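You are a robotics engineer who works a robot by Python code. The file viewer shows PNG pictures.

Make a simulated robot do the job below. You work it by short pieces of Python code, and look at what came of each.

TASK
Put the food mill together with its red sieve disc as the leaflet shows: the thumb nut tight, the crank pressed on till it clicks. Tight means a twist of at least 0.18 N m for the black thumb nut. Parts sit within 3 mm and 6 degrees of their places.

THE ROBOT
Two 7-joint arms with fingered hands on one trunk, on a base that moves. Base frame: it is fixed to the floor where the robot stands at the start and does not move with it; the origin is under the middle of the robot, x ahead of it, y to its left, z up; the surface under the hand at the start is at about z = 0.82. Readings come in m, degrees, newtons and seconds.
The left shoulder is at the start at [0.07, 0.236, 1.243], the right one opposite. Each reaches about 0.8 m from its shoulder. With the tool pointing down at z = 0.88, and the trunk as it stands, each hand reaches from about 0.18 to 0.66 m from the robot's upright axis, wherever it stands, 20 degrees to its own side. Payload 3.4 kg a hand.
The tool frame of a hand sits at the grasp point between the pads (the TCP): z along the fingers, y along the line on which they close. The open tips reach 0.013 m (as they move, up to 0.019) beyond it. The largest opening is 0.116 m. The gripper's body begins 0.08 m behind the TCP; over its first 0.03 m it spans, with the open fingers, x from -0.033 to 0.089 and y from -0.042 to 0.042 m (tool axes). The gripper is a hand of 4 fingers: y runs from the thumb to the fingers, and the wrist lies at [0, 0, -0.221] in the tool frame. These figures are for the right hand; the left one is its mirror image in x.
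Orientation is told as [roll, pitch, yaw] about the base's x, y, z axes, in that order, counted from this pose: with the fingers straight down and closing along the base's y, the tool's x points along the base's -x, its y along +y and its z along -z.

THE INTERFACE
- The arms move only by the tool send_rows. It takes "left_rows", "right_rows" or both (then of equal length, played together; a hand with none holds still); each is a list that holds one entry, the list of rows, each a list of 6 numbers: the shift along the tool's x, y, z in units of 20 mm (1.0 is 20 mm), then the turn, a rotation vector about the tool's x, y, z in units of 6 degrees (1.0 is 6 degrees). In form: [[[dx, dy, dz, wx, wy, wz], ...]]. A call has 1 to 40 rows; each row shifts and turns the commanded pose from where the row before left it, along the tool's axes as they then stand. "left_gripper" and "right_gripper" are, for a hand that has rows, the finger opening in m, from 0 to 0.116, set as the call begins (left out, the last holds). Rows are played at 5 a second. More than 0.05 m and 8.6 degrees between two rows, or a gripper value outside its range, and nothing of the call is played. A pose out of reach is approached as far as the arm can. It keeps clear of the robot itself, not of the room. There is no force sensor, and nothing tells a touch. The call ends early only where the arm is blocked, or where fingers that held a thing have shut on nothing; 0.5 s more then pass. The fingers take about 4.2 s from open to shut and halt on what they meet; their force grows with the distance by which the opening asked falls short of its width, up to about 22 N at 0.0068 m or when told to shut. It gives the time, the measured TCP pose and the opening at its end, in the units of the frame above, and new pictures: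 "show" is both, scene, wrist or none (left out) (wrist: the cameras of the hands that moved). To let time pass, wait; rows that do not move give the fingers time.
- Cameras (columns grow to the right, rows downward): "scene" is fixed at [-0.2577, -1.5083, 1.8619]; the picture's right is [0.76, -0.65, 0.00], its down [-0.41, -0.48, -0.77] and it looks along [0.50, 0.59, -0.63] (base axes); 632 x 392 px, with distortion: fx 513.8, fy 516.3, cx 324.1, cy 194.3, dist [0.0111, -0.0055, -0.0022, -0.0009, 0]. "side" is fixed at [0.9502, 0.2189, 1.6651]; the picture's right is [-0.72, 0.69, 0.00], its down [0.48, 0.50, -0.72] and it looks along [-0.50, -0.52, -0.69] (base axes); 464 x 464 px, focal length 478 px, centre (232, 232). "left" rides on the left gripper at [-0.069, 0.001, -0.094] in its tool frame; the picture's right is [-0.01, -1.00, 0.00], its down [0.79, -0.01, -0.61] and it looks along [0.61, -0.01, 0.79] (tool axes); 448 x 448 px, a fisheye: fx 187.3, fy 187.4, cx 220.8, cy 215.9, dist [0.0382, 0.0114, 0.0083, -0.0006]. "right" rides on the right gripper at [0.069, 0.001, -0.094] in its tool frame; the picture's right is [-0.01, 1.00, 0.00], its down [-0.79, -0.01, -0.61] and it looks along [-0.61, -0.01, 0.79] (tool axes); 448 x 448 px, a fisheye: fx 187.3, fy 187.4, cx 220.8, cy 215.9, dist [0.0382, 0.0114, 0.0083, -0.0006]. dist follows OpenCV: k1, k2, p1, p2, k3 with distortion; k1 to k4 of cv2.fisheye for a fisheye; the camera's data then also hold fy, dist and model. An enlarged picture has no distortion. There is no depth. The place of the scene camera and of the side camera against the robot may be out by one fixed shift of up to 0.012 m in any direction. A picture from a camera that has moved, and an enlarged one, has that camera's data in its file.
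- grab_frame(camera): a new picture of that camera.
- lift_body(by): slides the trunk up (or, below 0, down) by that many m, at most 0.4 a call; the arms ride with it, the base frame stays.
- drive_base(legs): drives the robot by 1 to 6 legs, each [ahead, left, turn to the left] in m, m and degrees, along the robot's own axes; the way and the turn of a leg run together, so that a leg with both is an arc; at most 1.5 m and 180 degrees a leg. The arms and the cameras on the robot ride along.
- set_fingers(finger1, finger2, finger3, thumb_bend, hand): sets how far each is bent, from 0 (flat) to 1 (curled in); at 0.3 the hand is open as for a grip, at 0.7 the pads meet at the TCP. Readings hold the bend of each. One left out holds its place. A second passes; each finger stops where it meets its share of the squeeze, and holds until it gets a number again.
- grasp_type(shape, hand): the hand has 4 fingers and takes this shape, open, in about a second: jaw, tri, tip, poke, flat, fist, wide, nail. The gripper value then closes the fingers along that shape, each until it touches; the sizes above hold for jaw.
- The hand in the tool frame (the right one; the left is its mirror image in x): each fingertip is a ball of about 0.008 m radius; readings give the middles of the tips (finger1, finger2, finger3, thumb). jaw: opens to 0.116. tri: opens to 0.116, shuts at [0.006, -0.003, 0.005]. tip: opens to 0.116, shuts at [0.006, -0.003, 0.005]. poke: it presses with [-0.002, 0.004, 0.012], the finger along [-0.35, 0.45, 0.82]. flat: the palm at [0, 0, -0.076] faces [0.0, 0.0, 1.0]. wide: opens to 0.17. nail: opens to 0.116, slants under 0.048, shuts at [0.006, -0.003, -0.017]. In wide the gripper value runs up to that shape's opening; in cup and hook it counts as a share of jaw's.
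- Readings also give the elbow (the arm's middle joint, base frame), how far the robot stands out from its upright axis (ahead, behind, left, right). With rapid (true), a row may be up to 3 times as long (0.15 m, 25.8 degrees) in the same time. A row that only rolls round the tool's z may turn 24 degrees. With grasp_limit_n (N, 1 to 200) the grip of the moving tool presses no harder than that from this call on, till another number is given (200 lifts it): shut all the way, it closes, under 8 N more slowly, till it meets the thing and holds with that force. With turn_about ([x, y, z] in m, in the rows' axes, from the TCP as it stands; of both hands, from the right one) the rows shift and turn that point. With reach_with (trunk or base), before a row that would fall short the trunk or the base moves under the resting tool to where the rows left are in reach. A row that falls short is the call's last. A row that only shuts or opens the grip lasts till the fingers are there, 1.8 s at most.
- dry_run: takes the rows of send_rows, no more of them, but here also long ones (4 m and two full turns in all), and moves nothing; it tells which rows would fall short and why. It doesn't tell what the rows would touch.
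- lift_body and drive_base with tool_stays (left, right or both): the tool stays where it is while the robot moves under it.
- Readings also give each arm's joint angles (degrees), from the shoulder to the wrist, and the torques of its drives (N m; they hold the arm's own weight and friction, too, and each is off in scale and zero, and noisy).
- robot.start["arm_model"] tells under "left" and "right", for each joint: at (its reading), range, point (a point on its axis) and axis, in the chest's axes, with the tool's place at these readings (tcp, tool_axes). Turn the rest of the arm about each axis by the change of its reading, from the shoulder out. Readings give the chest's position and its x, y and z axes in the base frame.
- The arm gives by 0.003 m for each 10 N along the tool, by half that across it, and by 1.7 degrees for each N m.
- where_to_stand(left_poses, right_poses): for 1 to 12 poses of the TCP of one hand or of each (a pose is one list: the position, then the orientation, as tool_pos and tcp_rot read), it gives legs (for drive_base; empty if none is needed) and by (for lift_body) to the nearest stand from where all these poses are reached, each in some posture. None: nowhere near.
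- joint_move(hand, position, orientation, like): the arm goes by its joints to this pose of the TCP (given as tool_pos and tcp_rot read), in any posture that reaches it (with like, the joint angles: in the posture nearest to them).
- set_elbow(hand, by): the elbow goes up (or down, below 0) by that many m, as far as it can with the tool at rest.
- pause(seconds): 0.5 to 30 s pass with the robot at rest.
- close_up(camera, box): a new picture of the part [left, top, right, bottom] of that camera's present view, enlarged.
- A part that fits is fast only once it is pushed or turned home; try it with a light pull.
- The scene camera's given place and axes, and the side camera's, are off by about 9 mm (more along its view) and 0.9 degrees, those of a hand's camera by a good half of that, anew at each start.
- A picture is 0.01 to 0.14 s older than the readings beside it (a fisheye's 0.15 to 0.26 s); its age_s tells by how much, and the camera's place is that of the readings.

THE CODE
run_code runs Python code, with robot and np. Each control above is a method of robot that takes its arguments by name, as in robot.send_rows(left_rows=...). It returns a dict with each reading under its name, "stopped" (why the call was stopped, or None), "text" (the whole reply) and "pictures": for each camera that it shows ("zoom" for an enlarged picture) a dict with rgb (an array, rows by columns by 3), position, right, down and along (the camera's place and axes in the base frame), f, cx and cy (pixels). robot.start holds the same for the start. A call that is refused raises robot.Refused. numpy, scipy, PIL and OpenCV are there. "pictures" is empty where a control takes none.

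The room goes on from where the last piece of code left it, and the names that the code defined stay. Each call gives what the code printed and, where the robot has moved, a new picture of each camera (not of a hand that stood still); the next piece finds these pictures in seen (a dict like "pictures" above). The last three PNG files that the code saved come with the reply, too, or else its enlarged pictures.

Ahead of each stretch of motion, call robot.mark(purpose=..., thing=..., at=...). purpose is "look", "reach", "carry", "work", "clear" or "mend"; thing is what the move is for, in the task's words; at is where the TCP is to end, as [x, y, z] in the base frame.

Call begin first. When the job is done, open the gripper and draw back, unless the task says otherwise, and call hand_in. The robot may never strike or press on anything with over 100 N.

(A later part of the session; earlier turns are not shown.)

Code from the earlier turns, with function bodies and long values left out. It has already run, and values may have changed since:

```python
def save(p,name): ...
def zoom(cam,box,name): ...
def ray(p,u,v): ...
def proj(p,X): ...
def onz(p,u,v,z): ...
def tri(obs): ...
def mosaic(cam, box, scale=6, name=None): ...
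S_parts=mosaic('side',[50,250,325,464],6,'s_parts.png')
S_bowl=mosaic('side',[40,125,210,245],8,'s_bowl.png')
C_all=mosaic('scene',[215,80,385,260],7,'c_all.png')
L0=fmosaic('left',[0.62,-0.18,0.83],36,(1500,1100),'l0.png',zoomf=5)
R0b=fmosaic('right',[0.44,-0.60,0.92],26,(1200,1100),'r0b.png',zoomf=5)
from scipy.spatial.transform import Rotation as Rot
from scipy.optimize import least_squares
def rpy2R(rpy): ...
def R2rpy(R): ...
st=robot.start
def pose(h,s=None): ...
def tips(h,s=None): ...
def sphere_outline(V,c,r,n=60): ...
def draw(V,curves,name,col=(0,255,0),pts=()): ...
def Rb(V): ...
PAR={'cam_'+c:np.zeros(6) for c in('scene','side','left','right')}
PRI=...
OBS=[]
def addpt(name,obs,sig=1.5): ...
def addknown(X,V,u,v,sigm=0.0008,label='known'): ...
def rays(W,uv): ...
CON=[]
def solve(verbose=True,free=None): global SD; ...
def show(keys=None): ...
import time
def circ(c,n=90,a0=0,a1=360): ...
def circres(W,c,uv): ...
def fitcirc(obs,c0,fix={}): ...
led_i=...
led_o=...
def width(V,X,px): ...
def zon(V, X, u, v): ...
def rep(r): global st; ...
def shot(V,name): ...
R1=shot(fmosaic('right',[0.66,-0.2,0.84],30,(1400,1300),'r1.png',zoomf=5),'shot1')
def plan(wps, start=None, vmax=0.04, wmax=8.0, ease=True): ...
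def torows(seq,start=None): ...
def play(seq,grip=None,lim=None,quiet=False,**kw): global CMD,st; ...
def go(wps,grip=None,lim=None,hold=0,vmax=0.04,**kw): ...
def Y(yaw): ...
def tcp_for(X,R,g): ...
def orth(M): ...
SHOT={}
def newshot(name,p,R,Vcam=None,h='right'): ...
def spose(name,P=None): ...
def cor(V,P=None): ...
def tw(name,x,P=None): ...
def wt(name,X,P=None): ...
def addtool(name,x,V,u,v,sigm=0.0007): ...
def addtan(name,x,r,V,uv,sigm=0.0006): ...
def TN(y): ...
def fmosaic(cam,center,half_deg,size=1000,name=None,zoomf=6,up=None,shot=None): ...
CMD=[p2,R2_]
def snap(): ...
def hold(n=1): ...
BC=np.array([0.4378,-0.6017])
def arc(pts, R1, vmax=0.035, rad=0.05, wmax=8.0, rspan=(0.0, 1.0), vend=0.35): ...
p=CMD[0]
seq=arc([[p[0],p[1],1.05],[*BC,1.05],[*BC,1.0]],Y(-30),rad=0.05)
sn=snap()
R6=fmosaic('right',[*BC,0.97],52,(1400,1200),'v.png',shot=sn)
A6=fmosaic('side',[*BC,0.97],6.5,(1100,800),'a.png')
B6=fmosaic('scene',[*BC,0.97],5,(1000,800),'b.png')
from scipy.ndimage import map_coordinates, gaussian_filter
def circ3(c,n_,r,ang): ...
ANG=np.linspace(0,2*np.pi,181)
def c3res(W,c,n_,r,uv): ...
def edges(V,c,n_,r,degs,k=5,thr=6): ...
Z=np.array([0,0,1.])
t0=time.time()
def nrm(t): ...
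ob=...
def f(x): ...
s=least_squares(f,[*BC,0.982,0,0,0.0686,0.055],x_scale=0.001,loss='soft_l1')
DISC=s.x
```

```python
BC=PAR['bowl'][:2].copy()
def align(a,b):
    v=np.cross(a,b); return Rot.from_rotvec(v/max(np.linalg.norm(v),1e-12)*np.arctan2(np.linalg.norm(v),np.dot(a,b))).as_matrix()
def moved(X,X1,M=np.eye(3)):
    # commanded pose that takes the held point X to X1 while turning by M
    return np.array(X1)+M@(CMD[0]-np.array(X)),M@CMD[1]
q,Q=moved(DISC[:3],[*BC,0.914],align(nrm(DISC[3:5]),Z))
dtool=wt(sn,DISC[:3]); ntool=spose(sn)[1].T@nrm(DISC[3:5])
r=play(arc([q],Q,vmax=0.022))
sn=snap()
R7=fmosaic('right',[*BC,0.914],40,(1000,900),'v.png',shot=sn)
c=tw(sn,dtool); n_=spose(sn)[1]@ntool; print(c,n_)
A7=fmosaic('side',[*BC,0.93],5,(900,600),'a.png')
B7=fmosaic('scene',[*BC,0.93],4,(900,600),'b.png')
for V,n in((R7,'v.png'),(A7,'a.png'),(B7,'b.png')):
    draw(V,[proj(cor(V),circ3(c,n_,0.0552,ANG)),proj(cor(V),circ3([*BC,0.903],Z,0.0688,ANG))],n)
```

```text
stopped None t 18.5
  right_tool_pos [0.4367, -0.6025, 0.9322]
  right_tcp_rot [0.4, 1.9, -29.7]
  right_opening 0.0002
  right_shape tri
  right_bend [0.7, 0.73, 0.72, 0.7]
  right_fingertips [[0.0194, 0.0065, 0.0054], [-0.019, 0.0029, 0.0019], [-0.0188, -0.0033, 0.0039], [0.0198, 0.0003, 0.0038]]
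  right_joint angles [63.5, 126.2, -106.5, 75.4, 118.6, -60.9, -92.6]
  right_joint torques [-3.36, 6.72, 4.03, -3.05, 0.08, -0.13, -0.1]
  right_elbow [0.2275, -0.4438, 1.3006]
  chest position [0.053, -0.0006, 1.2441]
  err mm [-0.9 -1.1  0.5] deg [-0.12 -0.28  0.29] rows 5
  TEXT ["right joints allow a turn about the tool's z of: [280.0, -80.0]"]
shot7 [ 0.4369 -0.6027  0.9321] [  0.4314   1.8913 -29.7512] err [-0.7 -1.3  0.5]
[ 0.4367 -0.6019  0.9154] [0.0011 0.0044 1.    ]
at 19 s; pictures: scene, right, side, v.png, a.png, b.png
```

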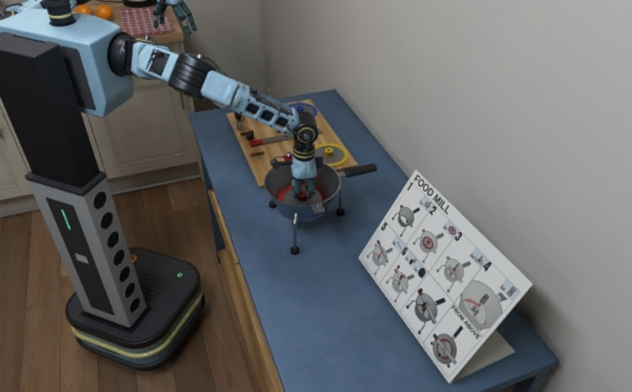

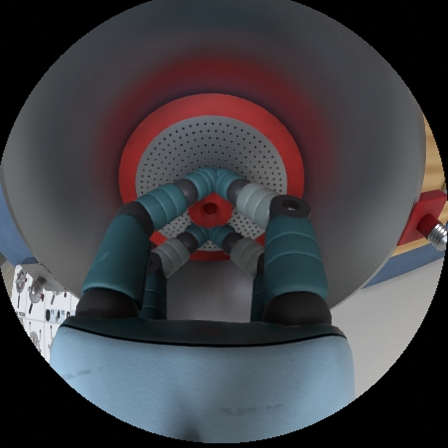

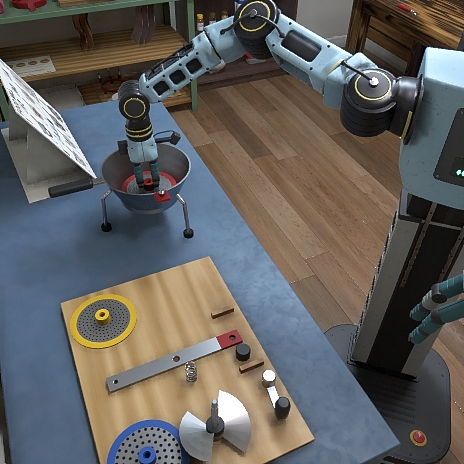

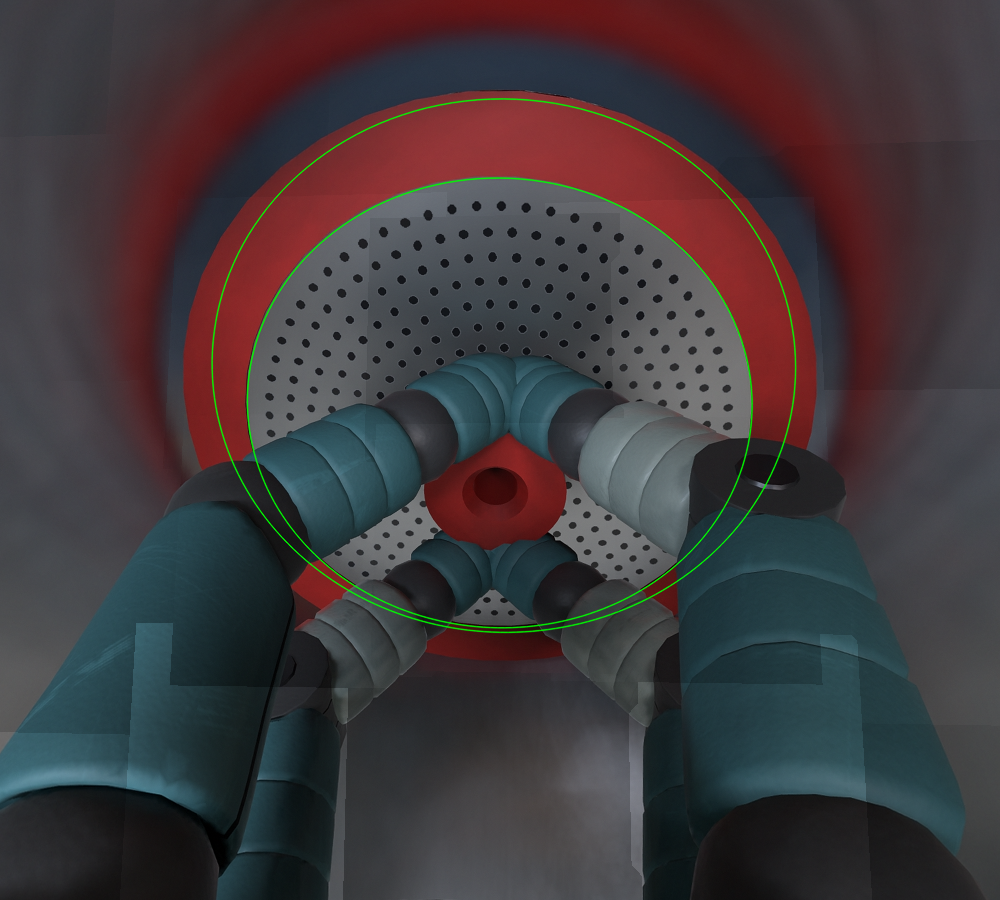

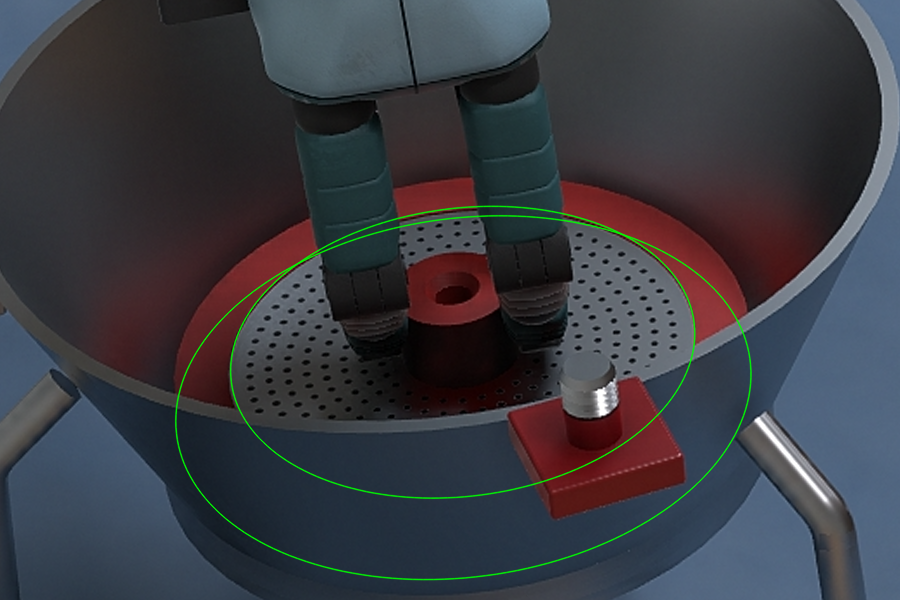

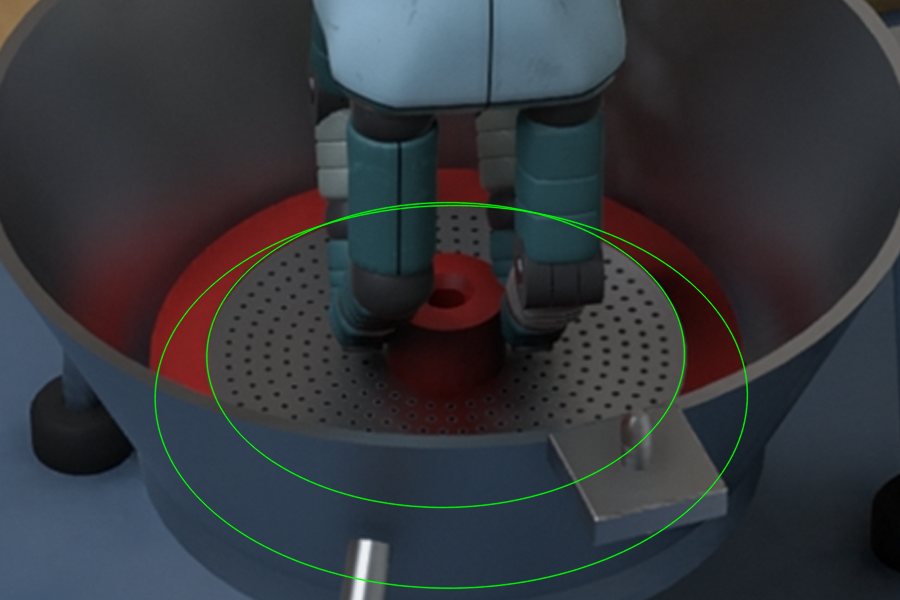

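```python
q,Q=moved([0.4369,-0.6019,0.9154],[*BC,0.8972])
r=go([(q+[0,0,0.012],Q),(q,Q,0.004)])
sn=snap()
c=tw(sn,dtool); n_=spose(sn)[1]@ntool; print(c,n_)
R7=fmosaic('right',[*BC,0.9],40,(1000,900),'v.png',shot=sn)
A7=fmosaic('side',[*BC,0.94],5,(900,600),'a.png')
B7=fmosaic('scene',[*BC,0.94],4,(900,600),'b.png')
for V,n in((R7,'v.png'),(A7,'a.png'),(B7,'b.png')):
    draw(V,[proj(cor(V),circ3(c,n_,0.0552,ANG))]+([proj(cor(V),circ3(PAR['bowl'][:3],Z,0.108,ANG))] if V is not R7 else []),n)
```

```text
stopped None t 19.8
  right_tool_pos [0.4381, -0.6027, 0.9148]
  right_tcp_rot [0.4, 1.9, -29.8]
  right_opening 0.0002
  right_shape tri
  right_bend [0.7, 0.73, 0.72, 0.7]
  right_fingertips [[0.0194, 0.0065, 0.0054], [-0.019, 0.0029, 0.0019], [-0.0188, -0.0033, 0.0039], [0.0198, 0.0003, 0.0038]]
  right_joint angles [65.4, 124.0, -109.9, 73.3, 119.1, -59.1, -93.2]
  right_joint torques [-3.21, 5.22, 3.23, -2.88, 0.01, -0.05, -0.09]
  right_elbow [0.2354, -0.4438, 1.2897]
  chest position [0.0524, 0.0003, 1.2442]
  err mm [-0.6 -1.   1.3] deg [-0.12 -0.28  0.19] rows 4
  TEXT ["right joints allow a turn about the tool's z of: [280.0, -80.0]"]
shot8 [ 0.4381 -0.6035  0.9147] [  0.4139   1.8788 -29.8397] err [-0.7 -1.8  1.2]
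[ 0.4379 -0.6027  0.898 ] [0.0011 0.0048 1.    ]
at 20 s; pictures: scene, right, side, v.png, a.png, b.png
```

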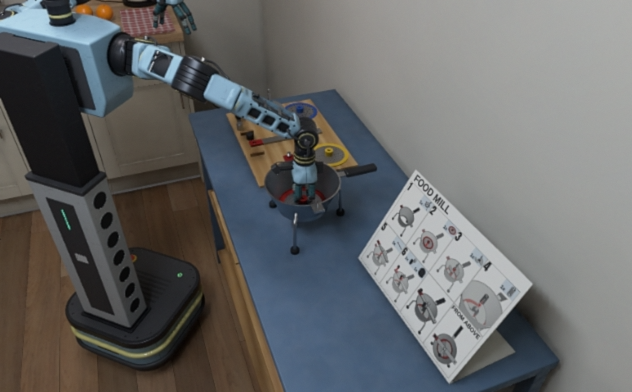

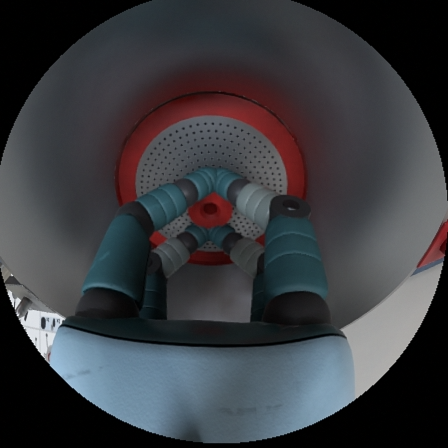

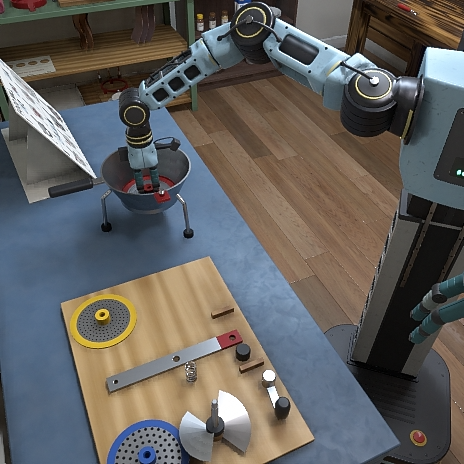

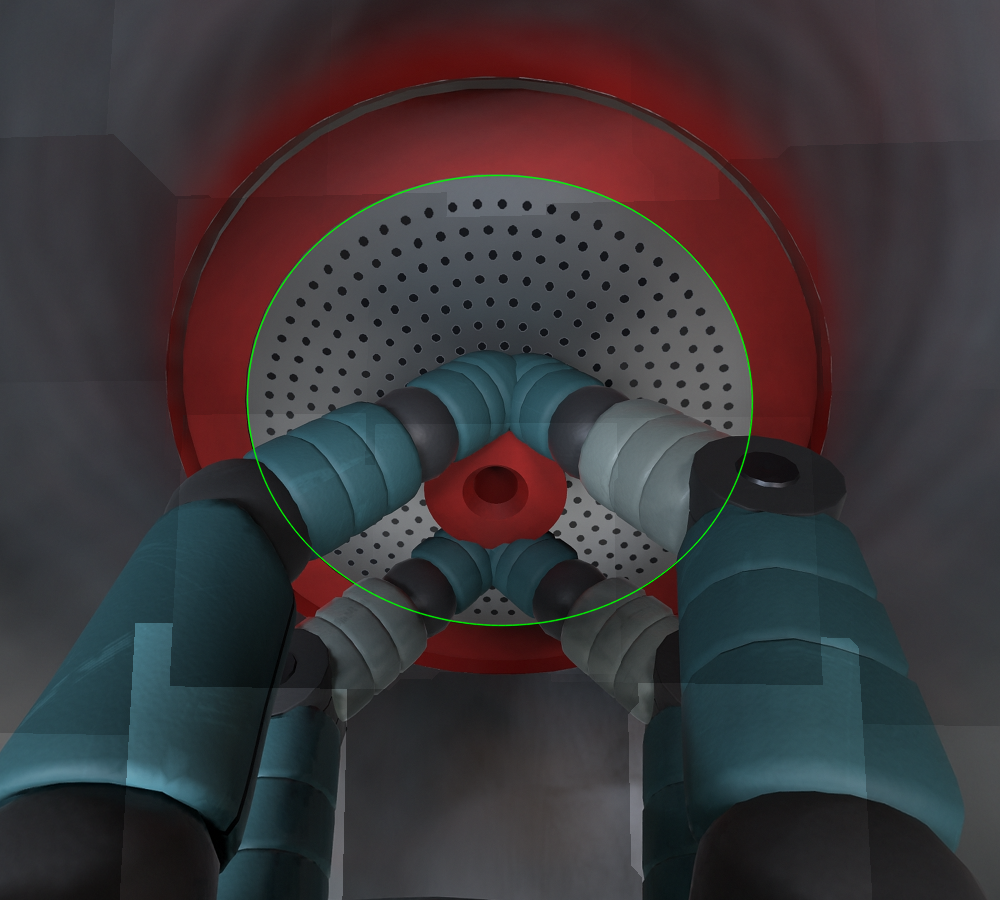

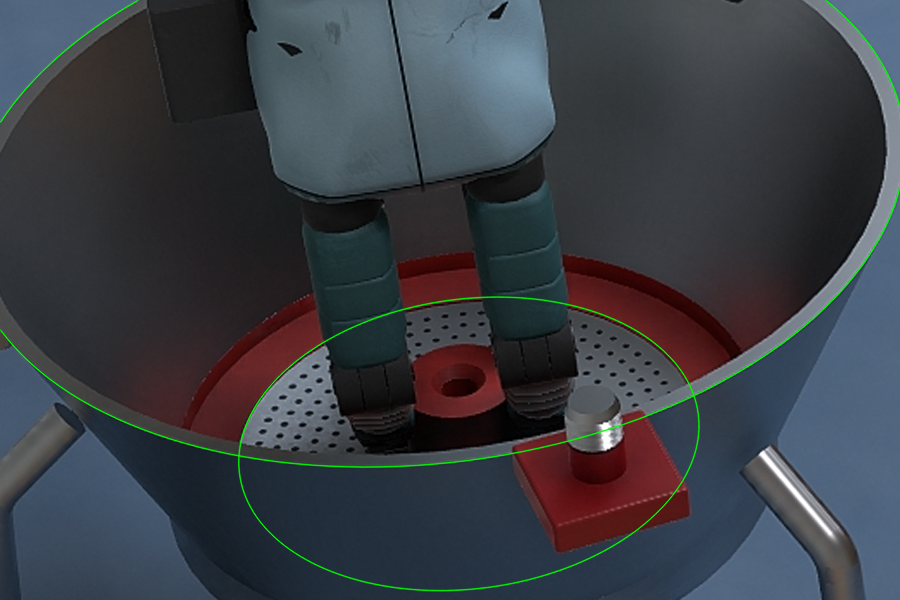

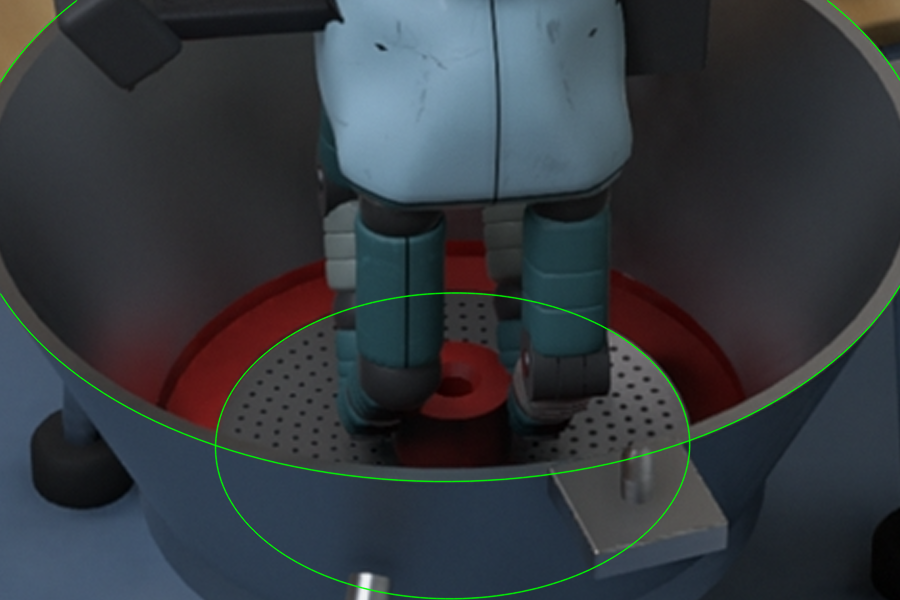

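```python
robot.mark(purpose='clear',thing='red sieve disc',at=[0.447,-0.585,1.03])
r=play(hold(1),grip=0.04)
p=CMD[0]
r=play(arc([[p[0],p[1],1.0],[0.447,-0.585,1.03]],Y(-27),rad=0.03))
sn=snap()
R9=fmosaic('right',[*BC,0.93],48,(1400,1100),'v.png',shot=sn)
A9=fmosaic('side',[*BC,0.95],6,(1000,700),'a.png')
B9=fmosaic('scene',[*BC,0.95],4.8,(1000,700),'b.png')
```

```text
stopped None t 21.0
  right_tool_pos [0.4402, -0.604, 0.914]
  right_tcp_rot [0.4, 1.9, -29.8]
  right_opening 0.0411
  right_shape tri
  right_bend [0.56, 0.56, 0.56, 0.56]
  right_fingertips [[0.0187, 0.0282, 0.0049], [-0.0192, 0.0285, 0.0049], [-0.0197, -0.0287, 0.0052], [0.0189, -0.0285, 0.0037]]
  right_joint angles [65.4, 124.0, -109.9, 73.3, 119.1, -59.1, -93.2]
  right_joint torques [-3.53, 5.62, 3.64, -2.87, 0.0, -0.05, -0.06]
  right_elbow [0.2354, -0.4438, 1.2897]
  chest position [0.0529, -0.0015, 1.2456]
  err mm [ 1.5 -2.3  0.5] deg [-0.12 -0.28  0.19] rows 1
  TEXT ["right joints allow a turn about the tool's z of: [280.0, -80.0]"]
stopped None t 22.7
  right_tool_pos [0.4451, -0.5864, 1.0319]
  right_tcp_rot [-0.1, -0.2, -27.0]
  right_opening 0.0409
  right_shape tri
  right_bend [0.56, 0.56, 0.56, 0.56]
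  right_fingertips [[0.0187, 0.0282, 0.0049], [-0.0181, 0.0284, 0.005], [-0.0197, -0.0287, 0.0052], [0.0193, -0.0294, 0.005]]
  right_joint angles [57.1, 136.4, -89.4, 84.6, 116.7, -70.6, -90.3]
  right_joint torques [-3.52, 7.36, 4.85, -2.83, 0.1, -0.11, -0.11]
  right_elbow [0.1956, -0.429, 1.3423]
  chest position [0.0527, -0.0012, 1.2456]
  err mm [-1.9 -1.4  1.9] deg [-0.18 -0.13 -0.  ] rows 6
  TEXT ["right joints allow a turn about the tool's z of: [280.0, -80.0]"]
shot9 [ 0.4446 -0.5867  1.0312] [ -0.1245  -0.2059 -27.0576] err [-2.4 -1.7  1.2]
at 23 s; pictures: scene, right, side, v.png, a.png, b.png
```

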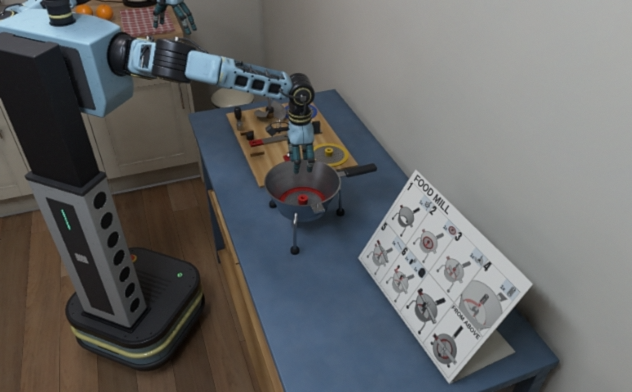

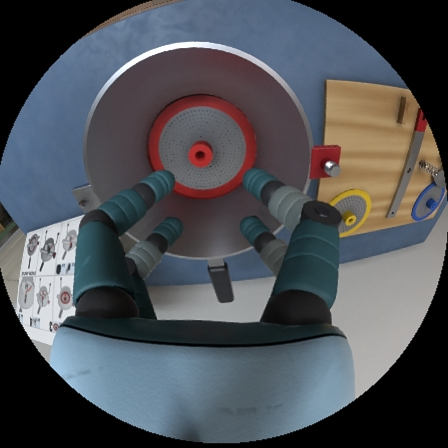

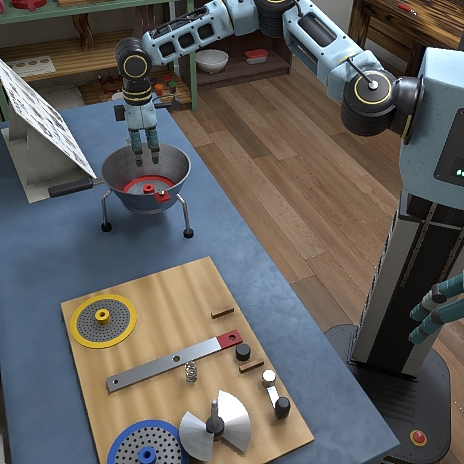

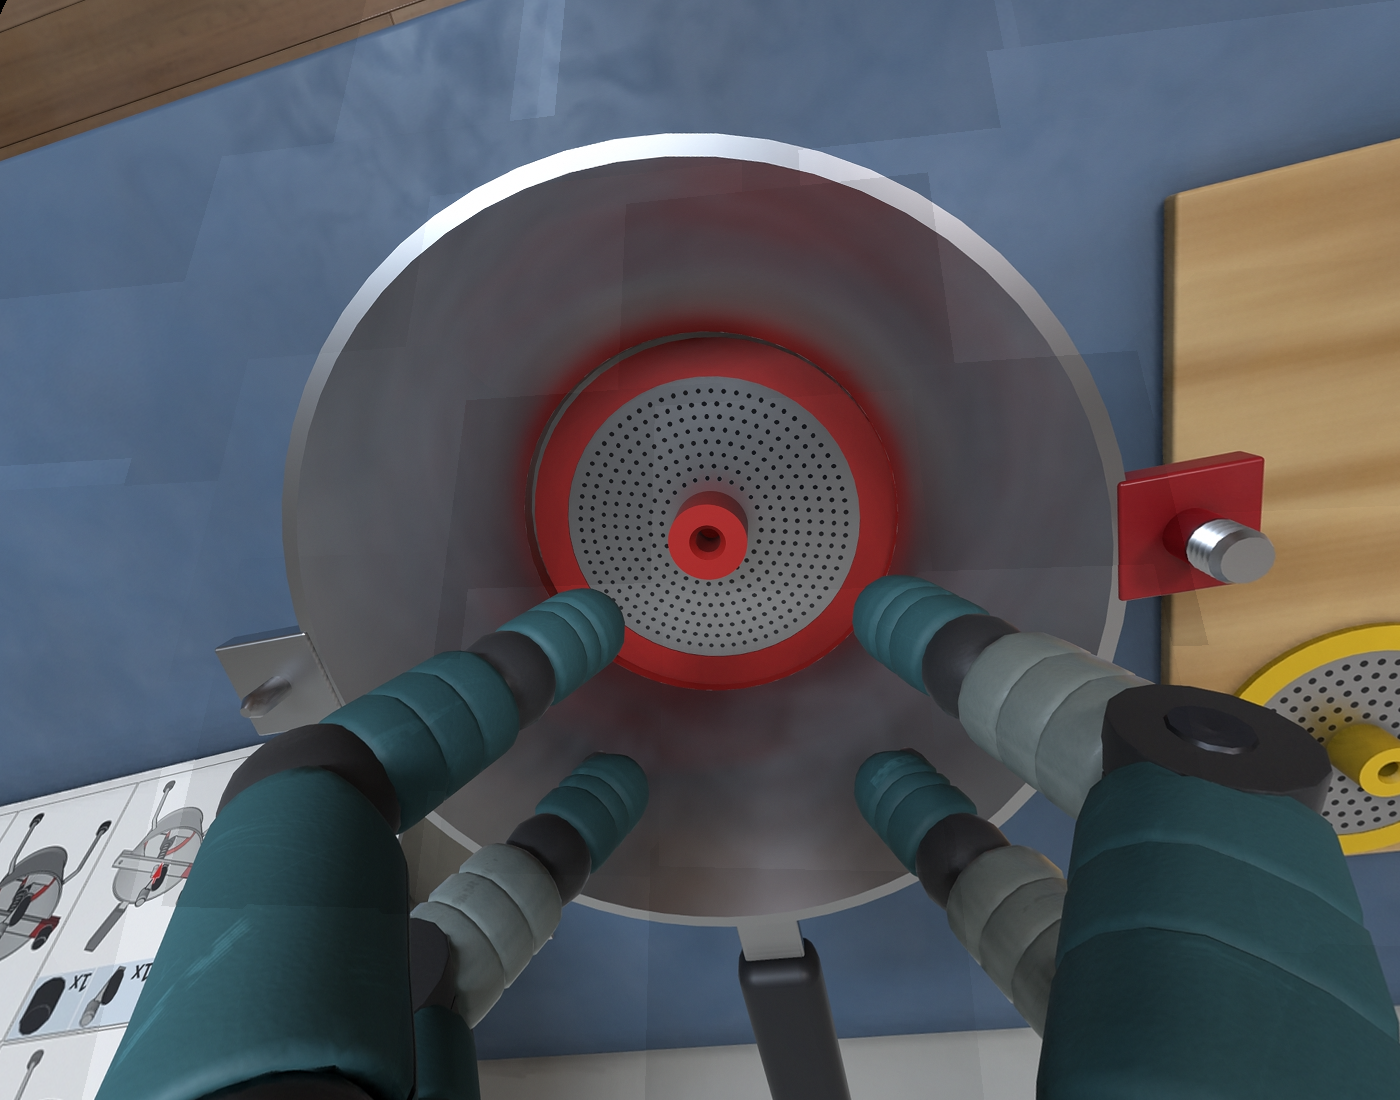

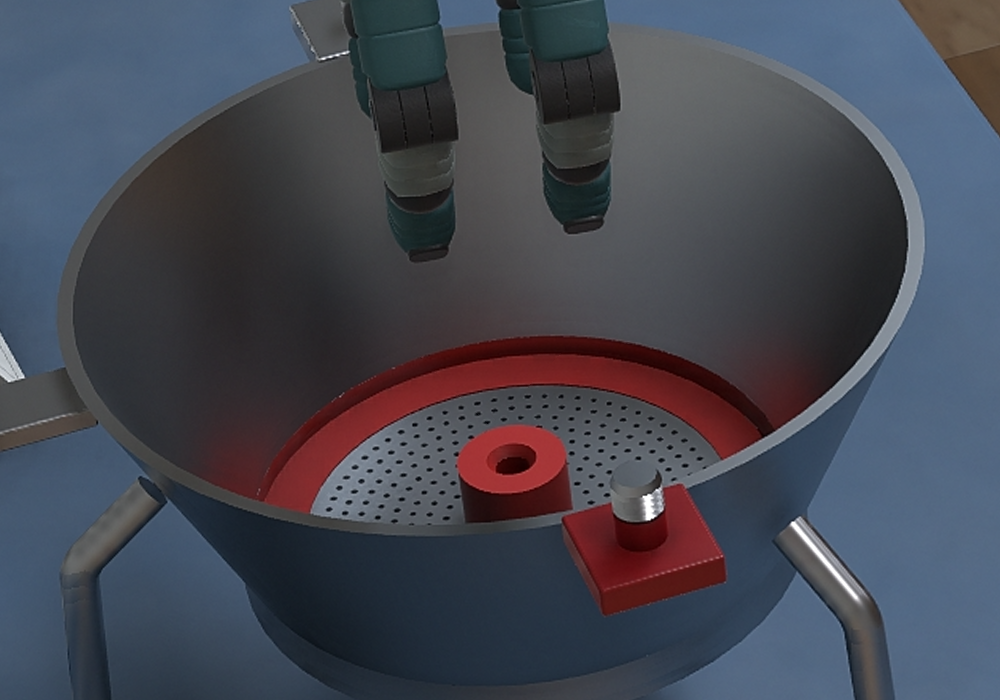

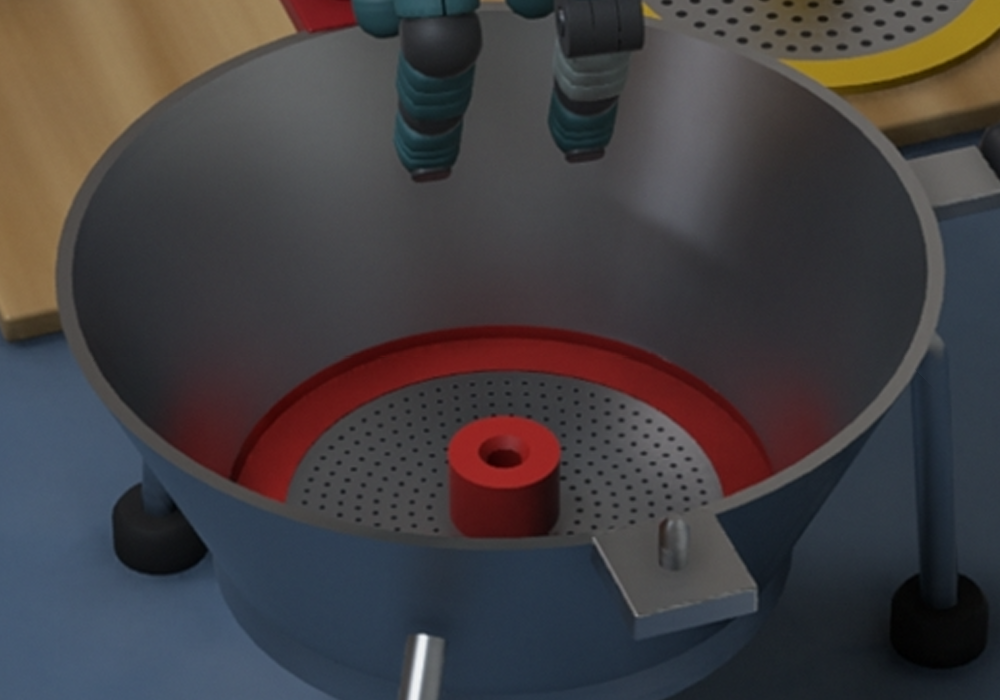

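```python
for k in SHOT: PRI[k]=(PRI[k][0],np.array([.0006]*3+[.0014]*3))
_ns=newshot
def newshot(name,p,R,Vcam=None,h='right'):
    _ns(name,p,R,Vcam,h); PRI[name]=(PRI[name][0],np.array([.0006]*3+[.0014]*3))
addpt('hub2',[(R9,707.5,542),(A9,511.5,459),(B9,504,451.5)])
for k,uv,s in[('stud',(1249,561),1.5),('pin',(246,709),3),('tab1',(1264,459),2.5),('tab3',(217,650),2.5),('bd1',(1177,197),3)]: addpt(k,[(R9,*uv)],s)
addpt('stud',[(A9,635,476)])
for idx,uv in{3:[(700,156),(299,520),(1113,535),(690,917)],4:[(700,132),(282,515),(690,927)]}.items():
    OBS.append((R9,(lambda P,W,uv=uv,idx=idx:c3res(W,P['bowl'][:3],Z,P['bowl'][idx],uv)/1.5),'rim'))
OBS[:]=[o for o in OBS if not(o[2]=='stud' and o[0] is C_all)]
solve(); show(['cam_right','bowl','hub2','stud','pin','rotortop','springtop','shot9'])
def offs(X,R,g): return np.array(X)-R@np.array(g)
GP=np.array([-0.019,0,0.005])
tg=offs([*PAR['rotortop'][:2],0.921],Y(0),GP)
robot.mark(purpose='reach',thing='rotor with blades',at=tg.tolist())
seq=arc([[tg[0]-0.02,tg[1]-0.04,1.03],tg+[0,0,0.075],tg+[0,0,0.035]],Y(0),vmax=0.045,rad=0.03)
print(robot.dry_run(right_rows=[torows(seq)])['text'])
r=play(seq)
sn=snap()
R10=fmosaic('right',PAR['rotortop']-[0,0,0.04],35,(1100,1000),'v.png',shot=sn)
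draw(R10,[sphere_outline(cor(R10),t,0.008) for t in tw(sn,st['right_fingertips'])]+[proj(cor(R10),circ([*PAR['rotortop'][:2],0.8677,0.0155]))],'v.png',pts=proj(cor(R10),np.array([PAR[k] for k in('rotortop','bluehub','springtop')])))
print(proj(cor(R10),np.array([PAR[k] for k in('rotortop','bluehub','springtop')])))
```

```text
cost 56.08882731966067 686
cam_right [ 5.6  1.8 -2.1  5.5 11.1  5.5] [0.3 0.2 0.3 1.3 1.4 1.3]
bowl [ 438.1 -602.1  978.7  103.9  108. ] [0.4 0.4 0.4 0.1 0.1]
hub2 [ 439.5 -601.5  916.5] [0.5 0.5 0.6]
stud [ 477.3 -488.3  997. ] [0.4 0.4 0.4]
pin [ 398.7 -715.9  991.5] [0.6 0.6 0.7]
rotortop [707.4 -58.7 946.3] [0.7 0.7 0.8]
springtop [ 670.3 -167.1  874.2] [0.9 0.7 0.9]
shot9 [-0.7 -0.6 -2.9  0.3  0.9 -1.3] [0.4 0.4 0.4 1.3 1.4 1.2]
every row is in reach
right fingertips at the last pose, as now bent (base frame): [[0.669, -0.032, 0.957], [0.707, -0.032, 0.958], [0.707, -0.088, 0.958], [0.669, -0.089, 0.957]]
stopped None t 27.9
  right_tool_pos [0.6899, -0.0592, 0.9613]
  right_tcp_rot [0.1, -0.1, -0.4]
  right_opening 0.0408
  right_shape tri
  right_bend [0.56, 0.56, 0.56, 0.56]
  right_fingertips [[0.0187, 0.0282, 0.0049], [-0.0181, 0.0284, 0.005], [-0.0197, -0.0287, 0.0052], [0.0193, -0.0294, 0.005]]
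  right_joint angles [52.4, 50.0, -43.9, 80.9, 64.1, -100.4, -41.8]
  right_joint torques [10.81, 4.55, 4.78, 2.68, -0.02, 0.08, -0.05]
  right_elbow [0.4628, -0.2661, 1.1431]
  chest position [0.0539, 0.0007, 1.2421]
  err mm [ 1.5 -0.5  0.3] deg [ 0.1 -0.1 -0.4] rows 23
  TEXT ["right joints allow a turn about the tool's z of: [220.0, -130.0]"]
shot10 [ 0.6888 -0.0596  0.9622] [ 0.027  -0.1013 -0.4473] err [ 0.4 -0.9  1.2]
[[546.1103 610.5584]
 [443.6956 698.5707]
 [ 97.4176 310.4353]]
at 28 s; pictures: scene, right, side, v.png
```

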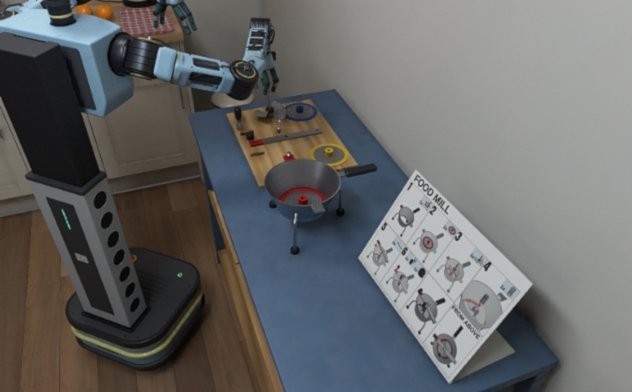

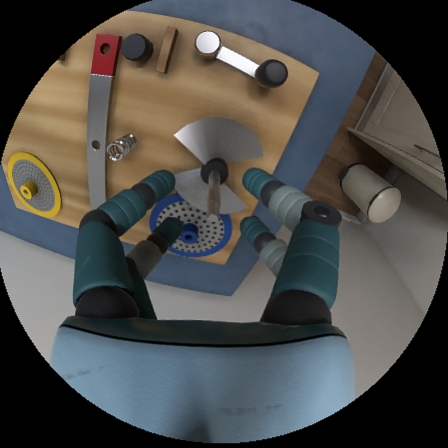

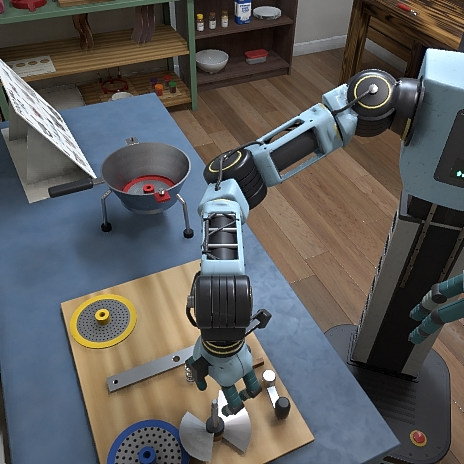

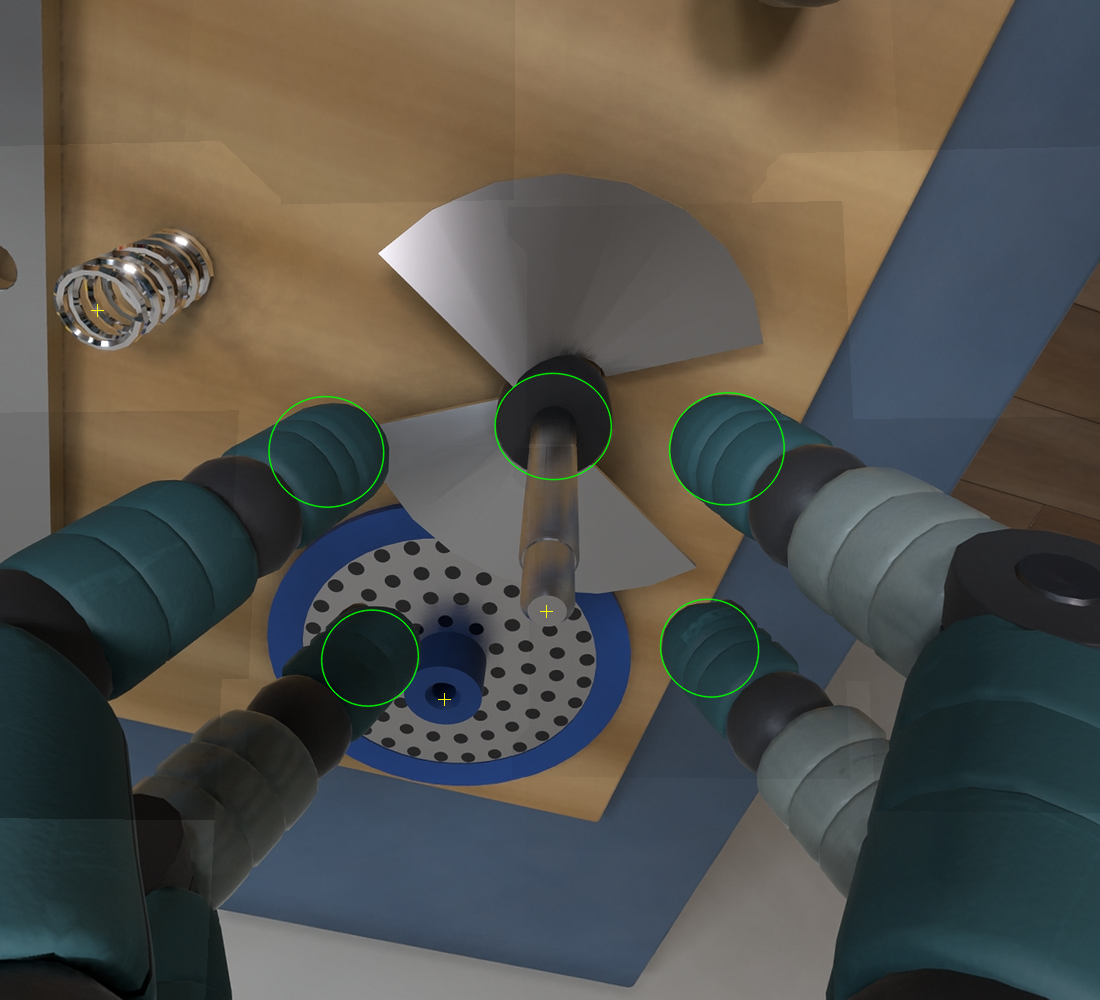

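```python
addpt('rotortop',[(R10,547.5,611)]); addpt('bluehub',[(R10,442.5,697)]); addpt('springtop',[(R10,99,307)],3)
addpt('bl1',[(S_parts,1017,841),(L0,626,371),(R10,378,254)]); addpt('bl2',[(S_parts,1173,1211),(L0,393,219),(R10,762,343)]); addpt('bl4',[(S_parts,963,1270),(C_all,409,146),(R10,695,567)]); addpt('bl3',[(S_parts,826,967),(L0,694,276),(R1,769,843)])
solve(); show(['cam_right','rotortop','springtop','bl1','bl2','bl3','bl4',sn])
print(wt(sn,PAR['rotortop']))
q,Q=moved(tw(sn,GP),[*PAR['rotortop'][:2],0.920],Y(0)@spose(sn)[1].T)
r=play(arc([q],Q,vmax=0.015))
sn=snap()
R11=fmosaic('right',PAR['rotortop']-[0,0,0.04],30,(1000,900),'v.png',shot=sn)
ks=('rotortop','bluehub','bl1','bl2','bl4')
draw(R11,[sphere_outline(cor(R11),t,0.008) for t in tw(sn,st['right_fingertips'])]+[proj(cor(R11),circ([*PAR['rotortop'][:2],0.8677,0.0155]))],'v.png',pts=proj(cor(R11),np.array([PAR[k] for k in ks])))
print(proj(cor(R11),np.array([PAR[k] for k in ks])),wt(sn,PAR['rotortop']))
```

```text
cost 60.067783715504504 722
cam_right [ 5.6  1.8 -2.2  5.6 11.1  5.5] [0.3 0.2 0.3 1.2 1.3 1.2]
rotortop [707.6 -58.5 946.4] [0.6 0.5 0.6]
springtop [ 670.1 -167.1  873.9] [0.7 0.6 0.8]
bl1 [660.6 -98.9 867.1] [0.5 0.5 1.1]
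bl2 [694.8   2.1 839.9] [0.6 0.6 1. ]
bl3 [ 719.4 -119.2  838.8] [0.6 0.6 1. ]
bl4 [754.2 -17.9 866.8] [0.7 0.6 0.8]
shot10 [-1.2 -0.3  1.3 -0.9 -0.1 -0.4] [0.5 0.4 0.5 1.4 1.3 1.3]
[-0.0188  0.0011  0.0162]
stopped None t 29.1
  right_tool_pos [0.6899, -0.0591, 0.9263]
  right_tcp_rot [0.0, 0.0, 0.1]
  right_opening 0.0408
  right_shape tri
  right_bend [0.56, 0.56, 0.56, 0.56]
  right_fingertips [[0.0187, 0.0282, 0.0049], [-0.0181, 0.0284, 0.005], [-0.0197, -0.0287, 0.0052], [0.0193, -0.0294, 0.005]]
  right_joint angles [49.3, 49.0, -44.9, 79.0, 62.6, -95.8, -43.0]
  right_joint torques [10.74, 4.31, 4.59, 2.59, 0.03, 0.05, -0.05]
  right_elbow [0.459, -0.2652, 1.1309]
  chest position [0.0538, 0.0006, 1.2421]
  err mm [ 1.6 -1.4  2.9] deg [ 0.05 -0.11 -0.33] rows 4
  TEXT ["right joints allow a turn about the tool's z of: [270.0, -130.0]"]
shot11 [ 0.6888 -0.0591  0.9264] [ 0.0256 -0.0087  0.0281] err [ 0.6 -1.4  3. ]
[[492.9288 631.8702]
 [371.267  640.754 ]
 [265.4493 102.3554]
 [782.1925 217.6178]
 [682.4487 505.2707]] [-0.0188  0.0006 -0.0201]
at 29 s; pictures: scene, right, side, v.png
```

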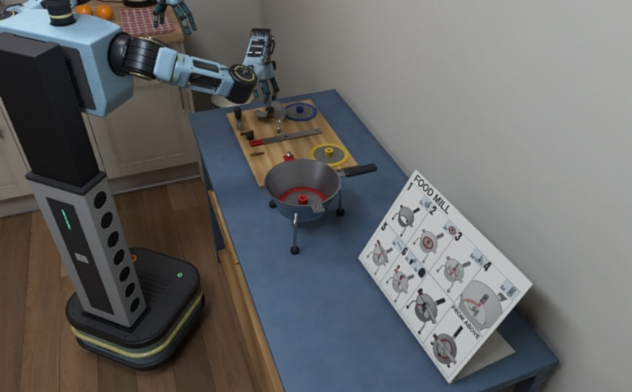

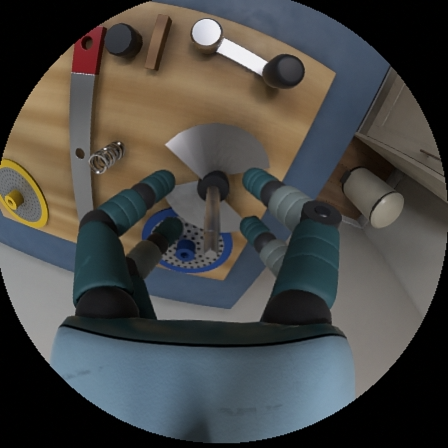

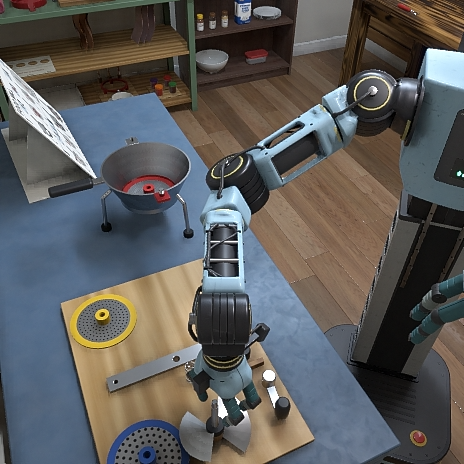

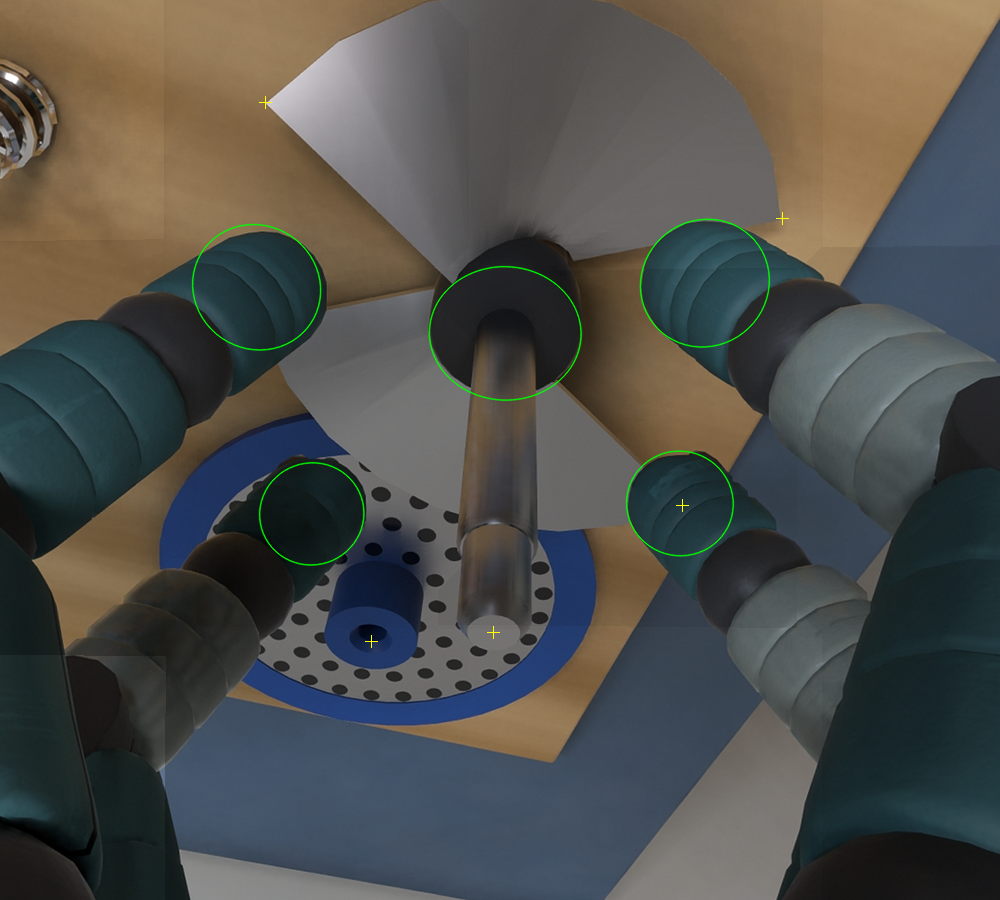

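```python
r=rep(robot.set_fingers(finger2=0.72,finger3=0.72,hand='right'))
sn=snap()
R12=fmosaic('right',PAR['rotortop']-[0,0,0.04],30,(1000,900),'v.png',shot=sn)
draw(R12,[sphere_outline(cor(R12),t,0.008) for t in tw(sn,st['right_fingertips'])]+[proj(cor(R12),circ([*PAR['rotortop'][:2],0.8677,0.0155]))],'v.png',pts=proj(cor(R12),np.array([PAR[k] for k in ks])))
A=fmosaic('side',PAR['rotortop']-[0,0,0.04],5,(800,800),'a.png')
draw(A,[],'a.png',pts=proj(cor(A),np.array([PAR[k] for k in ks])));
```

```text
stopped None t 30.5
  right_tool_pos [0.6899, -0.059, 0.9262]
  right_tcp_rot [0.0, 0.0, 0.1]
  right_opening 0.042
  right_shape fingers
  right_bend [0.56, 0.66, 0.66, 0.56]
  right_fingertips [[0.0187, 0.0282, 0.0049], [-0.0192, 0.0142, 0.0042], [-0.019, -0.0142, 0.004], [0.0193, -0.0294, 0.005]]
  right_joint angles [49.3, 49.1, -44.9, 79.0, 62.6, -95.8, -43.0]
  right_joint torques [11.16, 4.27, 4.77, 2.42, 0.02, -0.06, -0.09]
  right_elbow [0.459, -0.2652, 1.1309]
  chest position [0.0538, 0.0006, 1.2421]
shot12 [ 0.6888 -0.0591  0.9263] [ 0.0341 -0.0219  0.0295] err [ 0.6 -1.3  2.9]
at 31 s; pictures: scene, side, v.png, a.png
```

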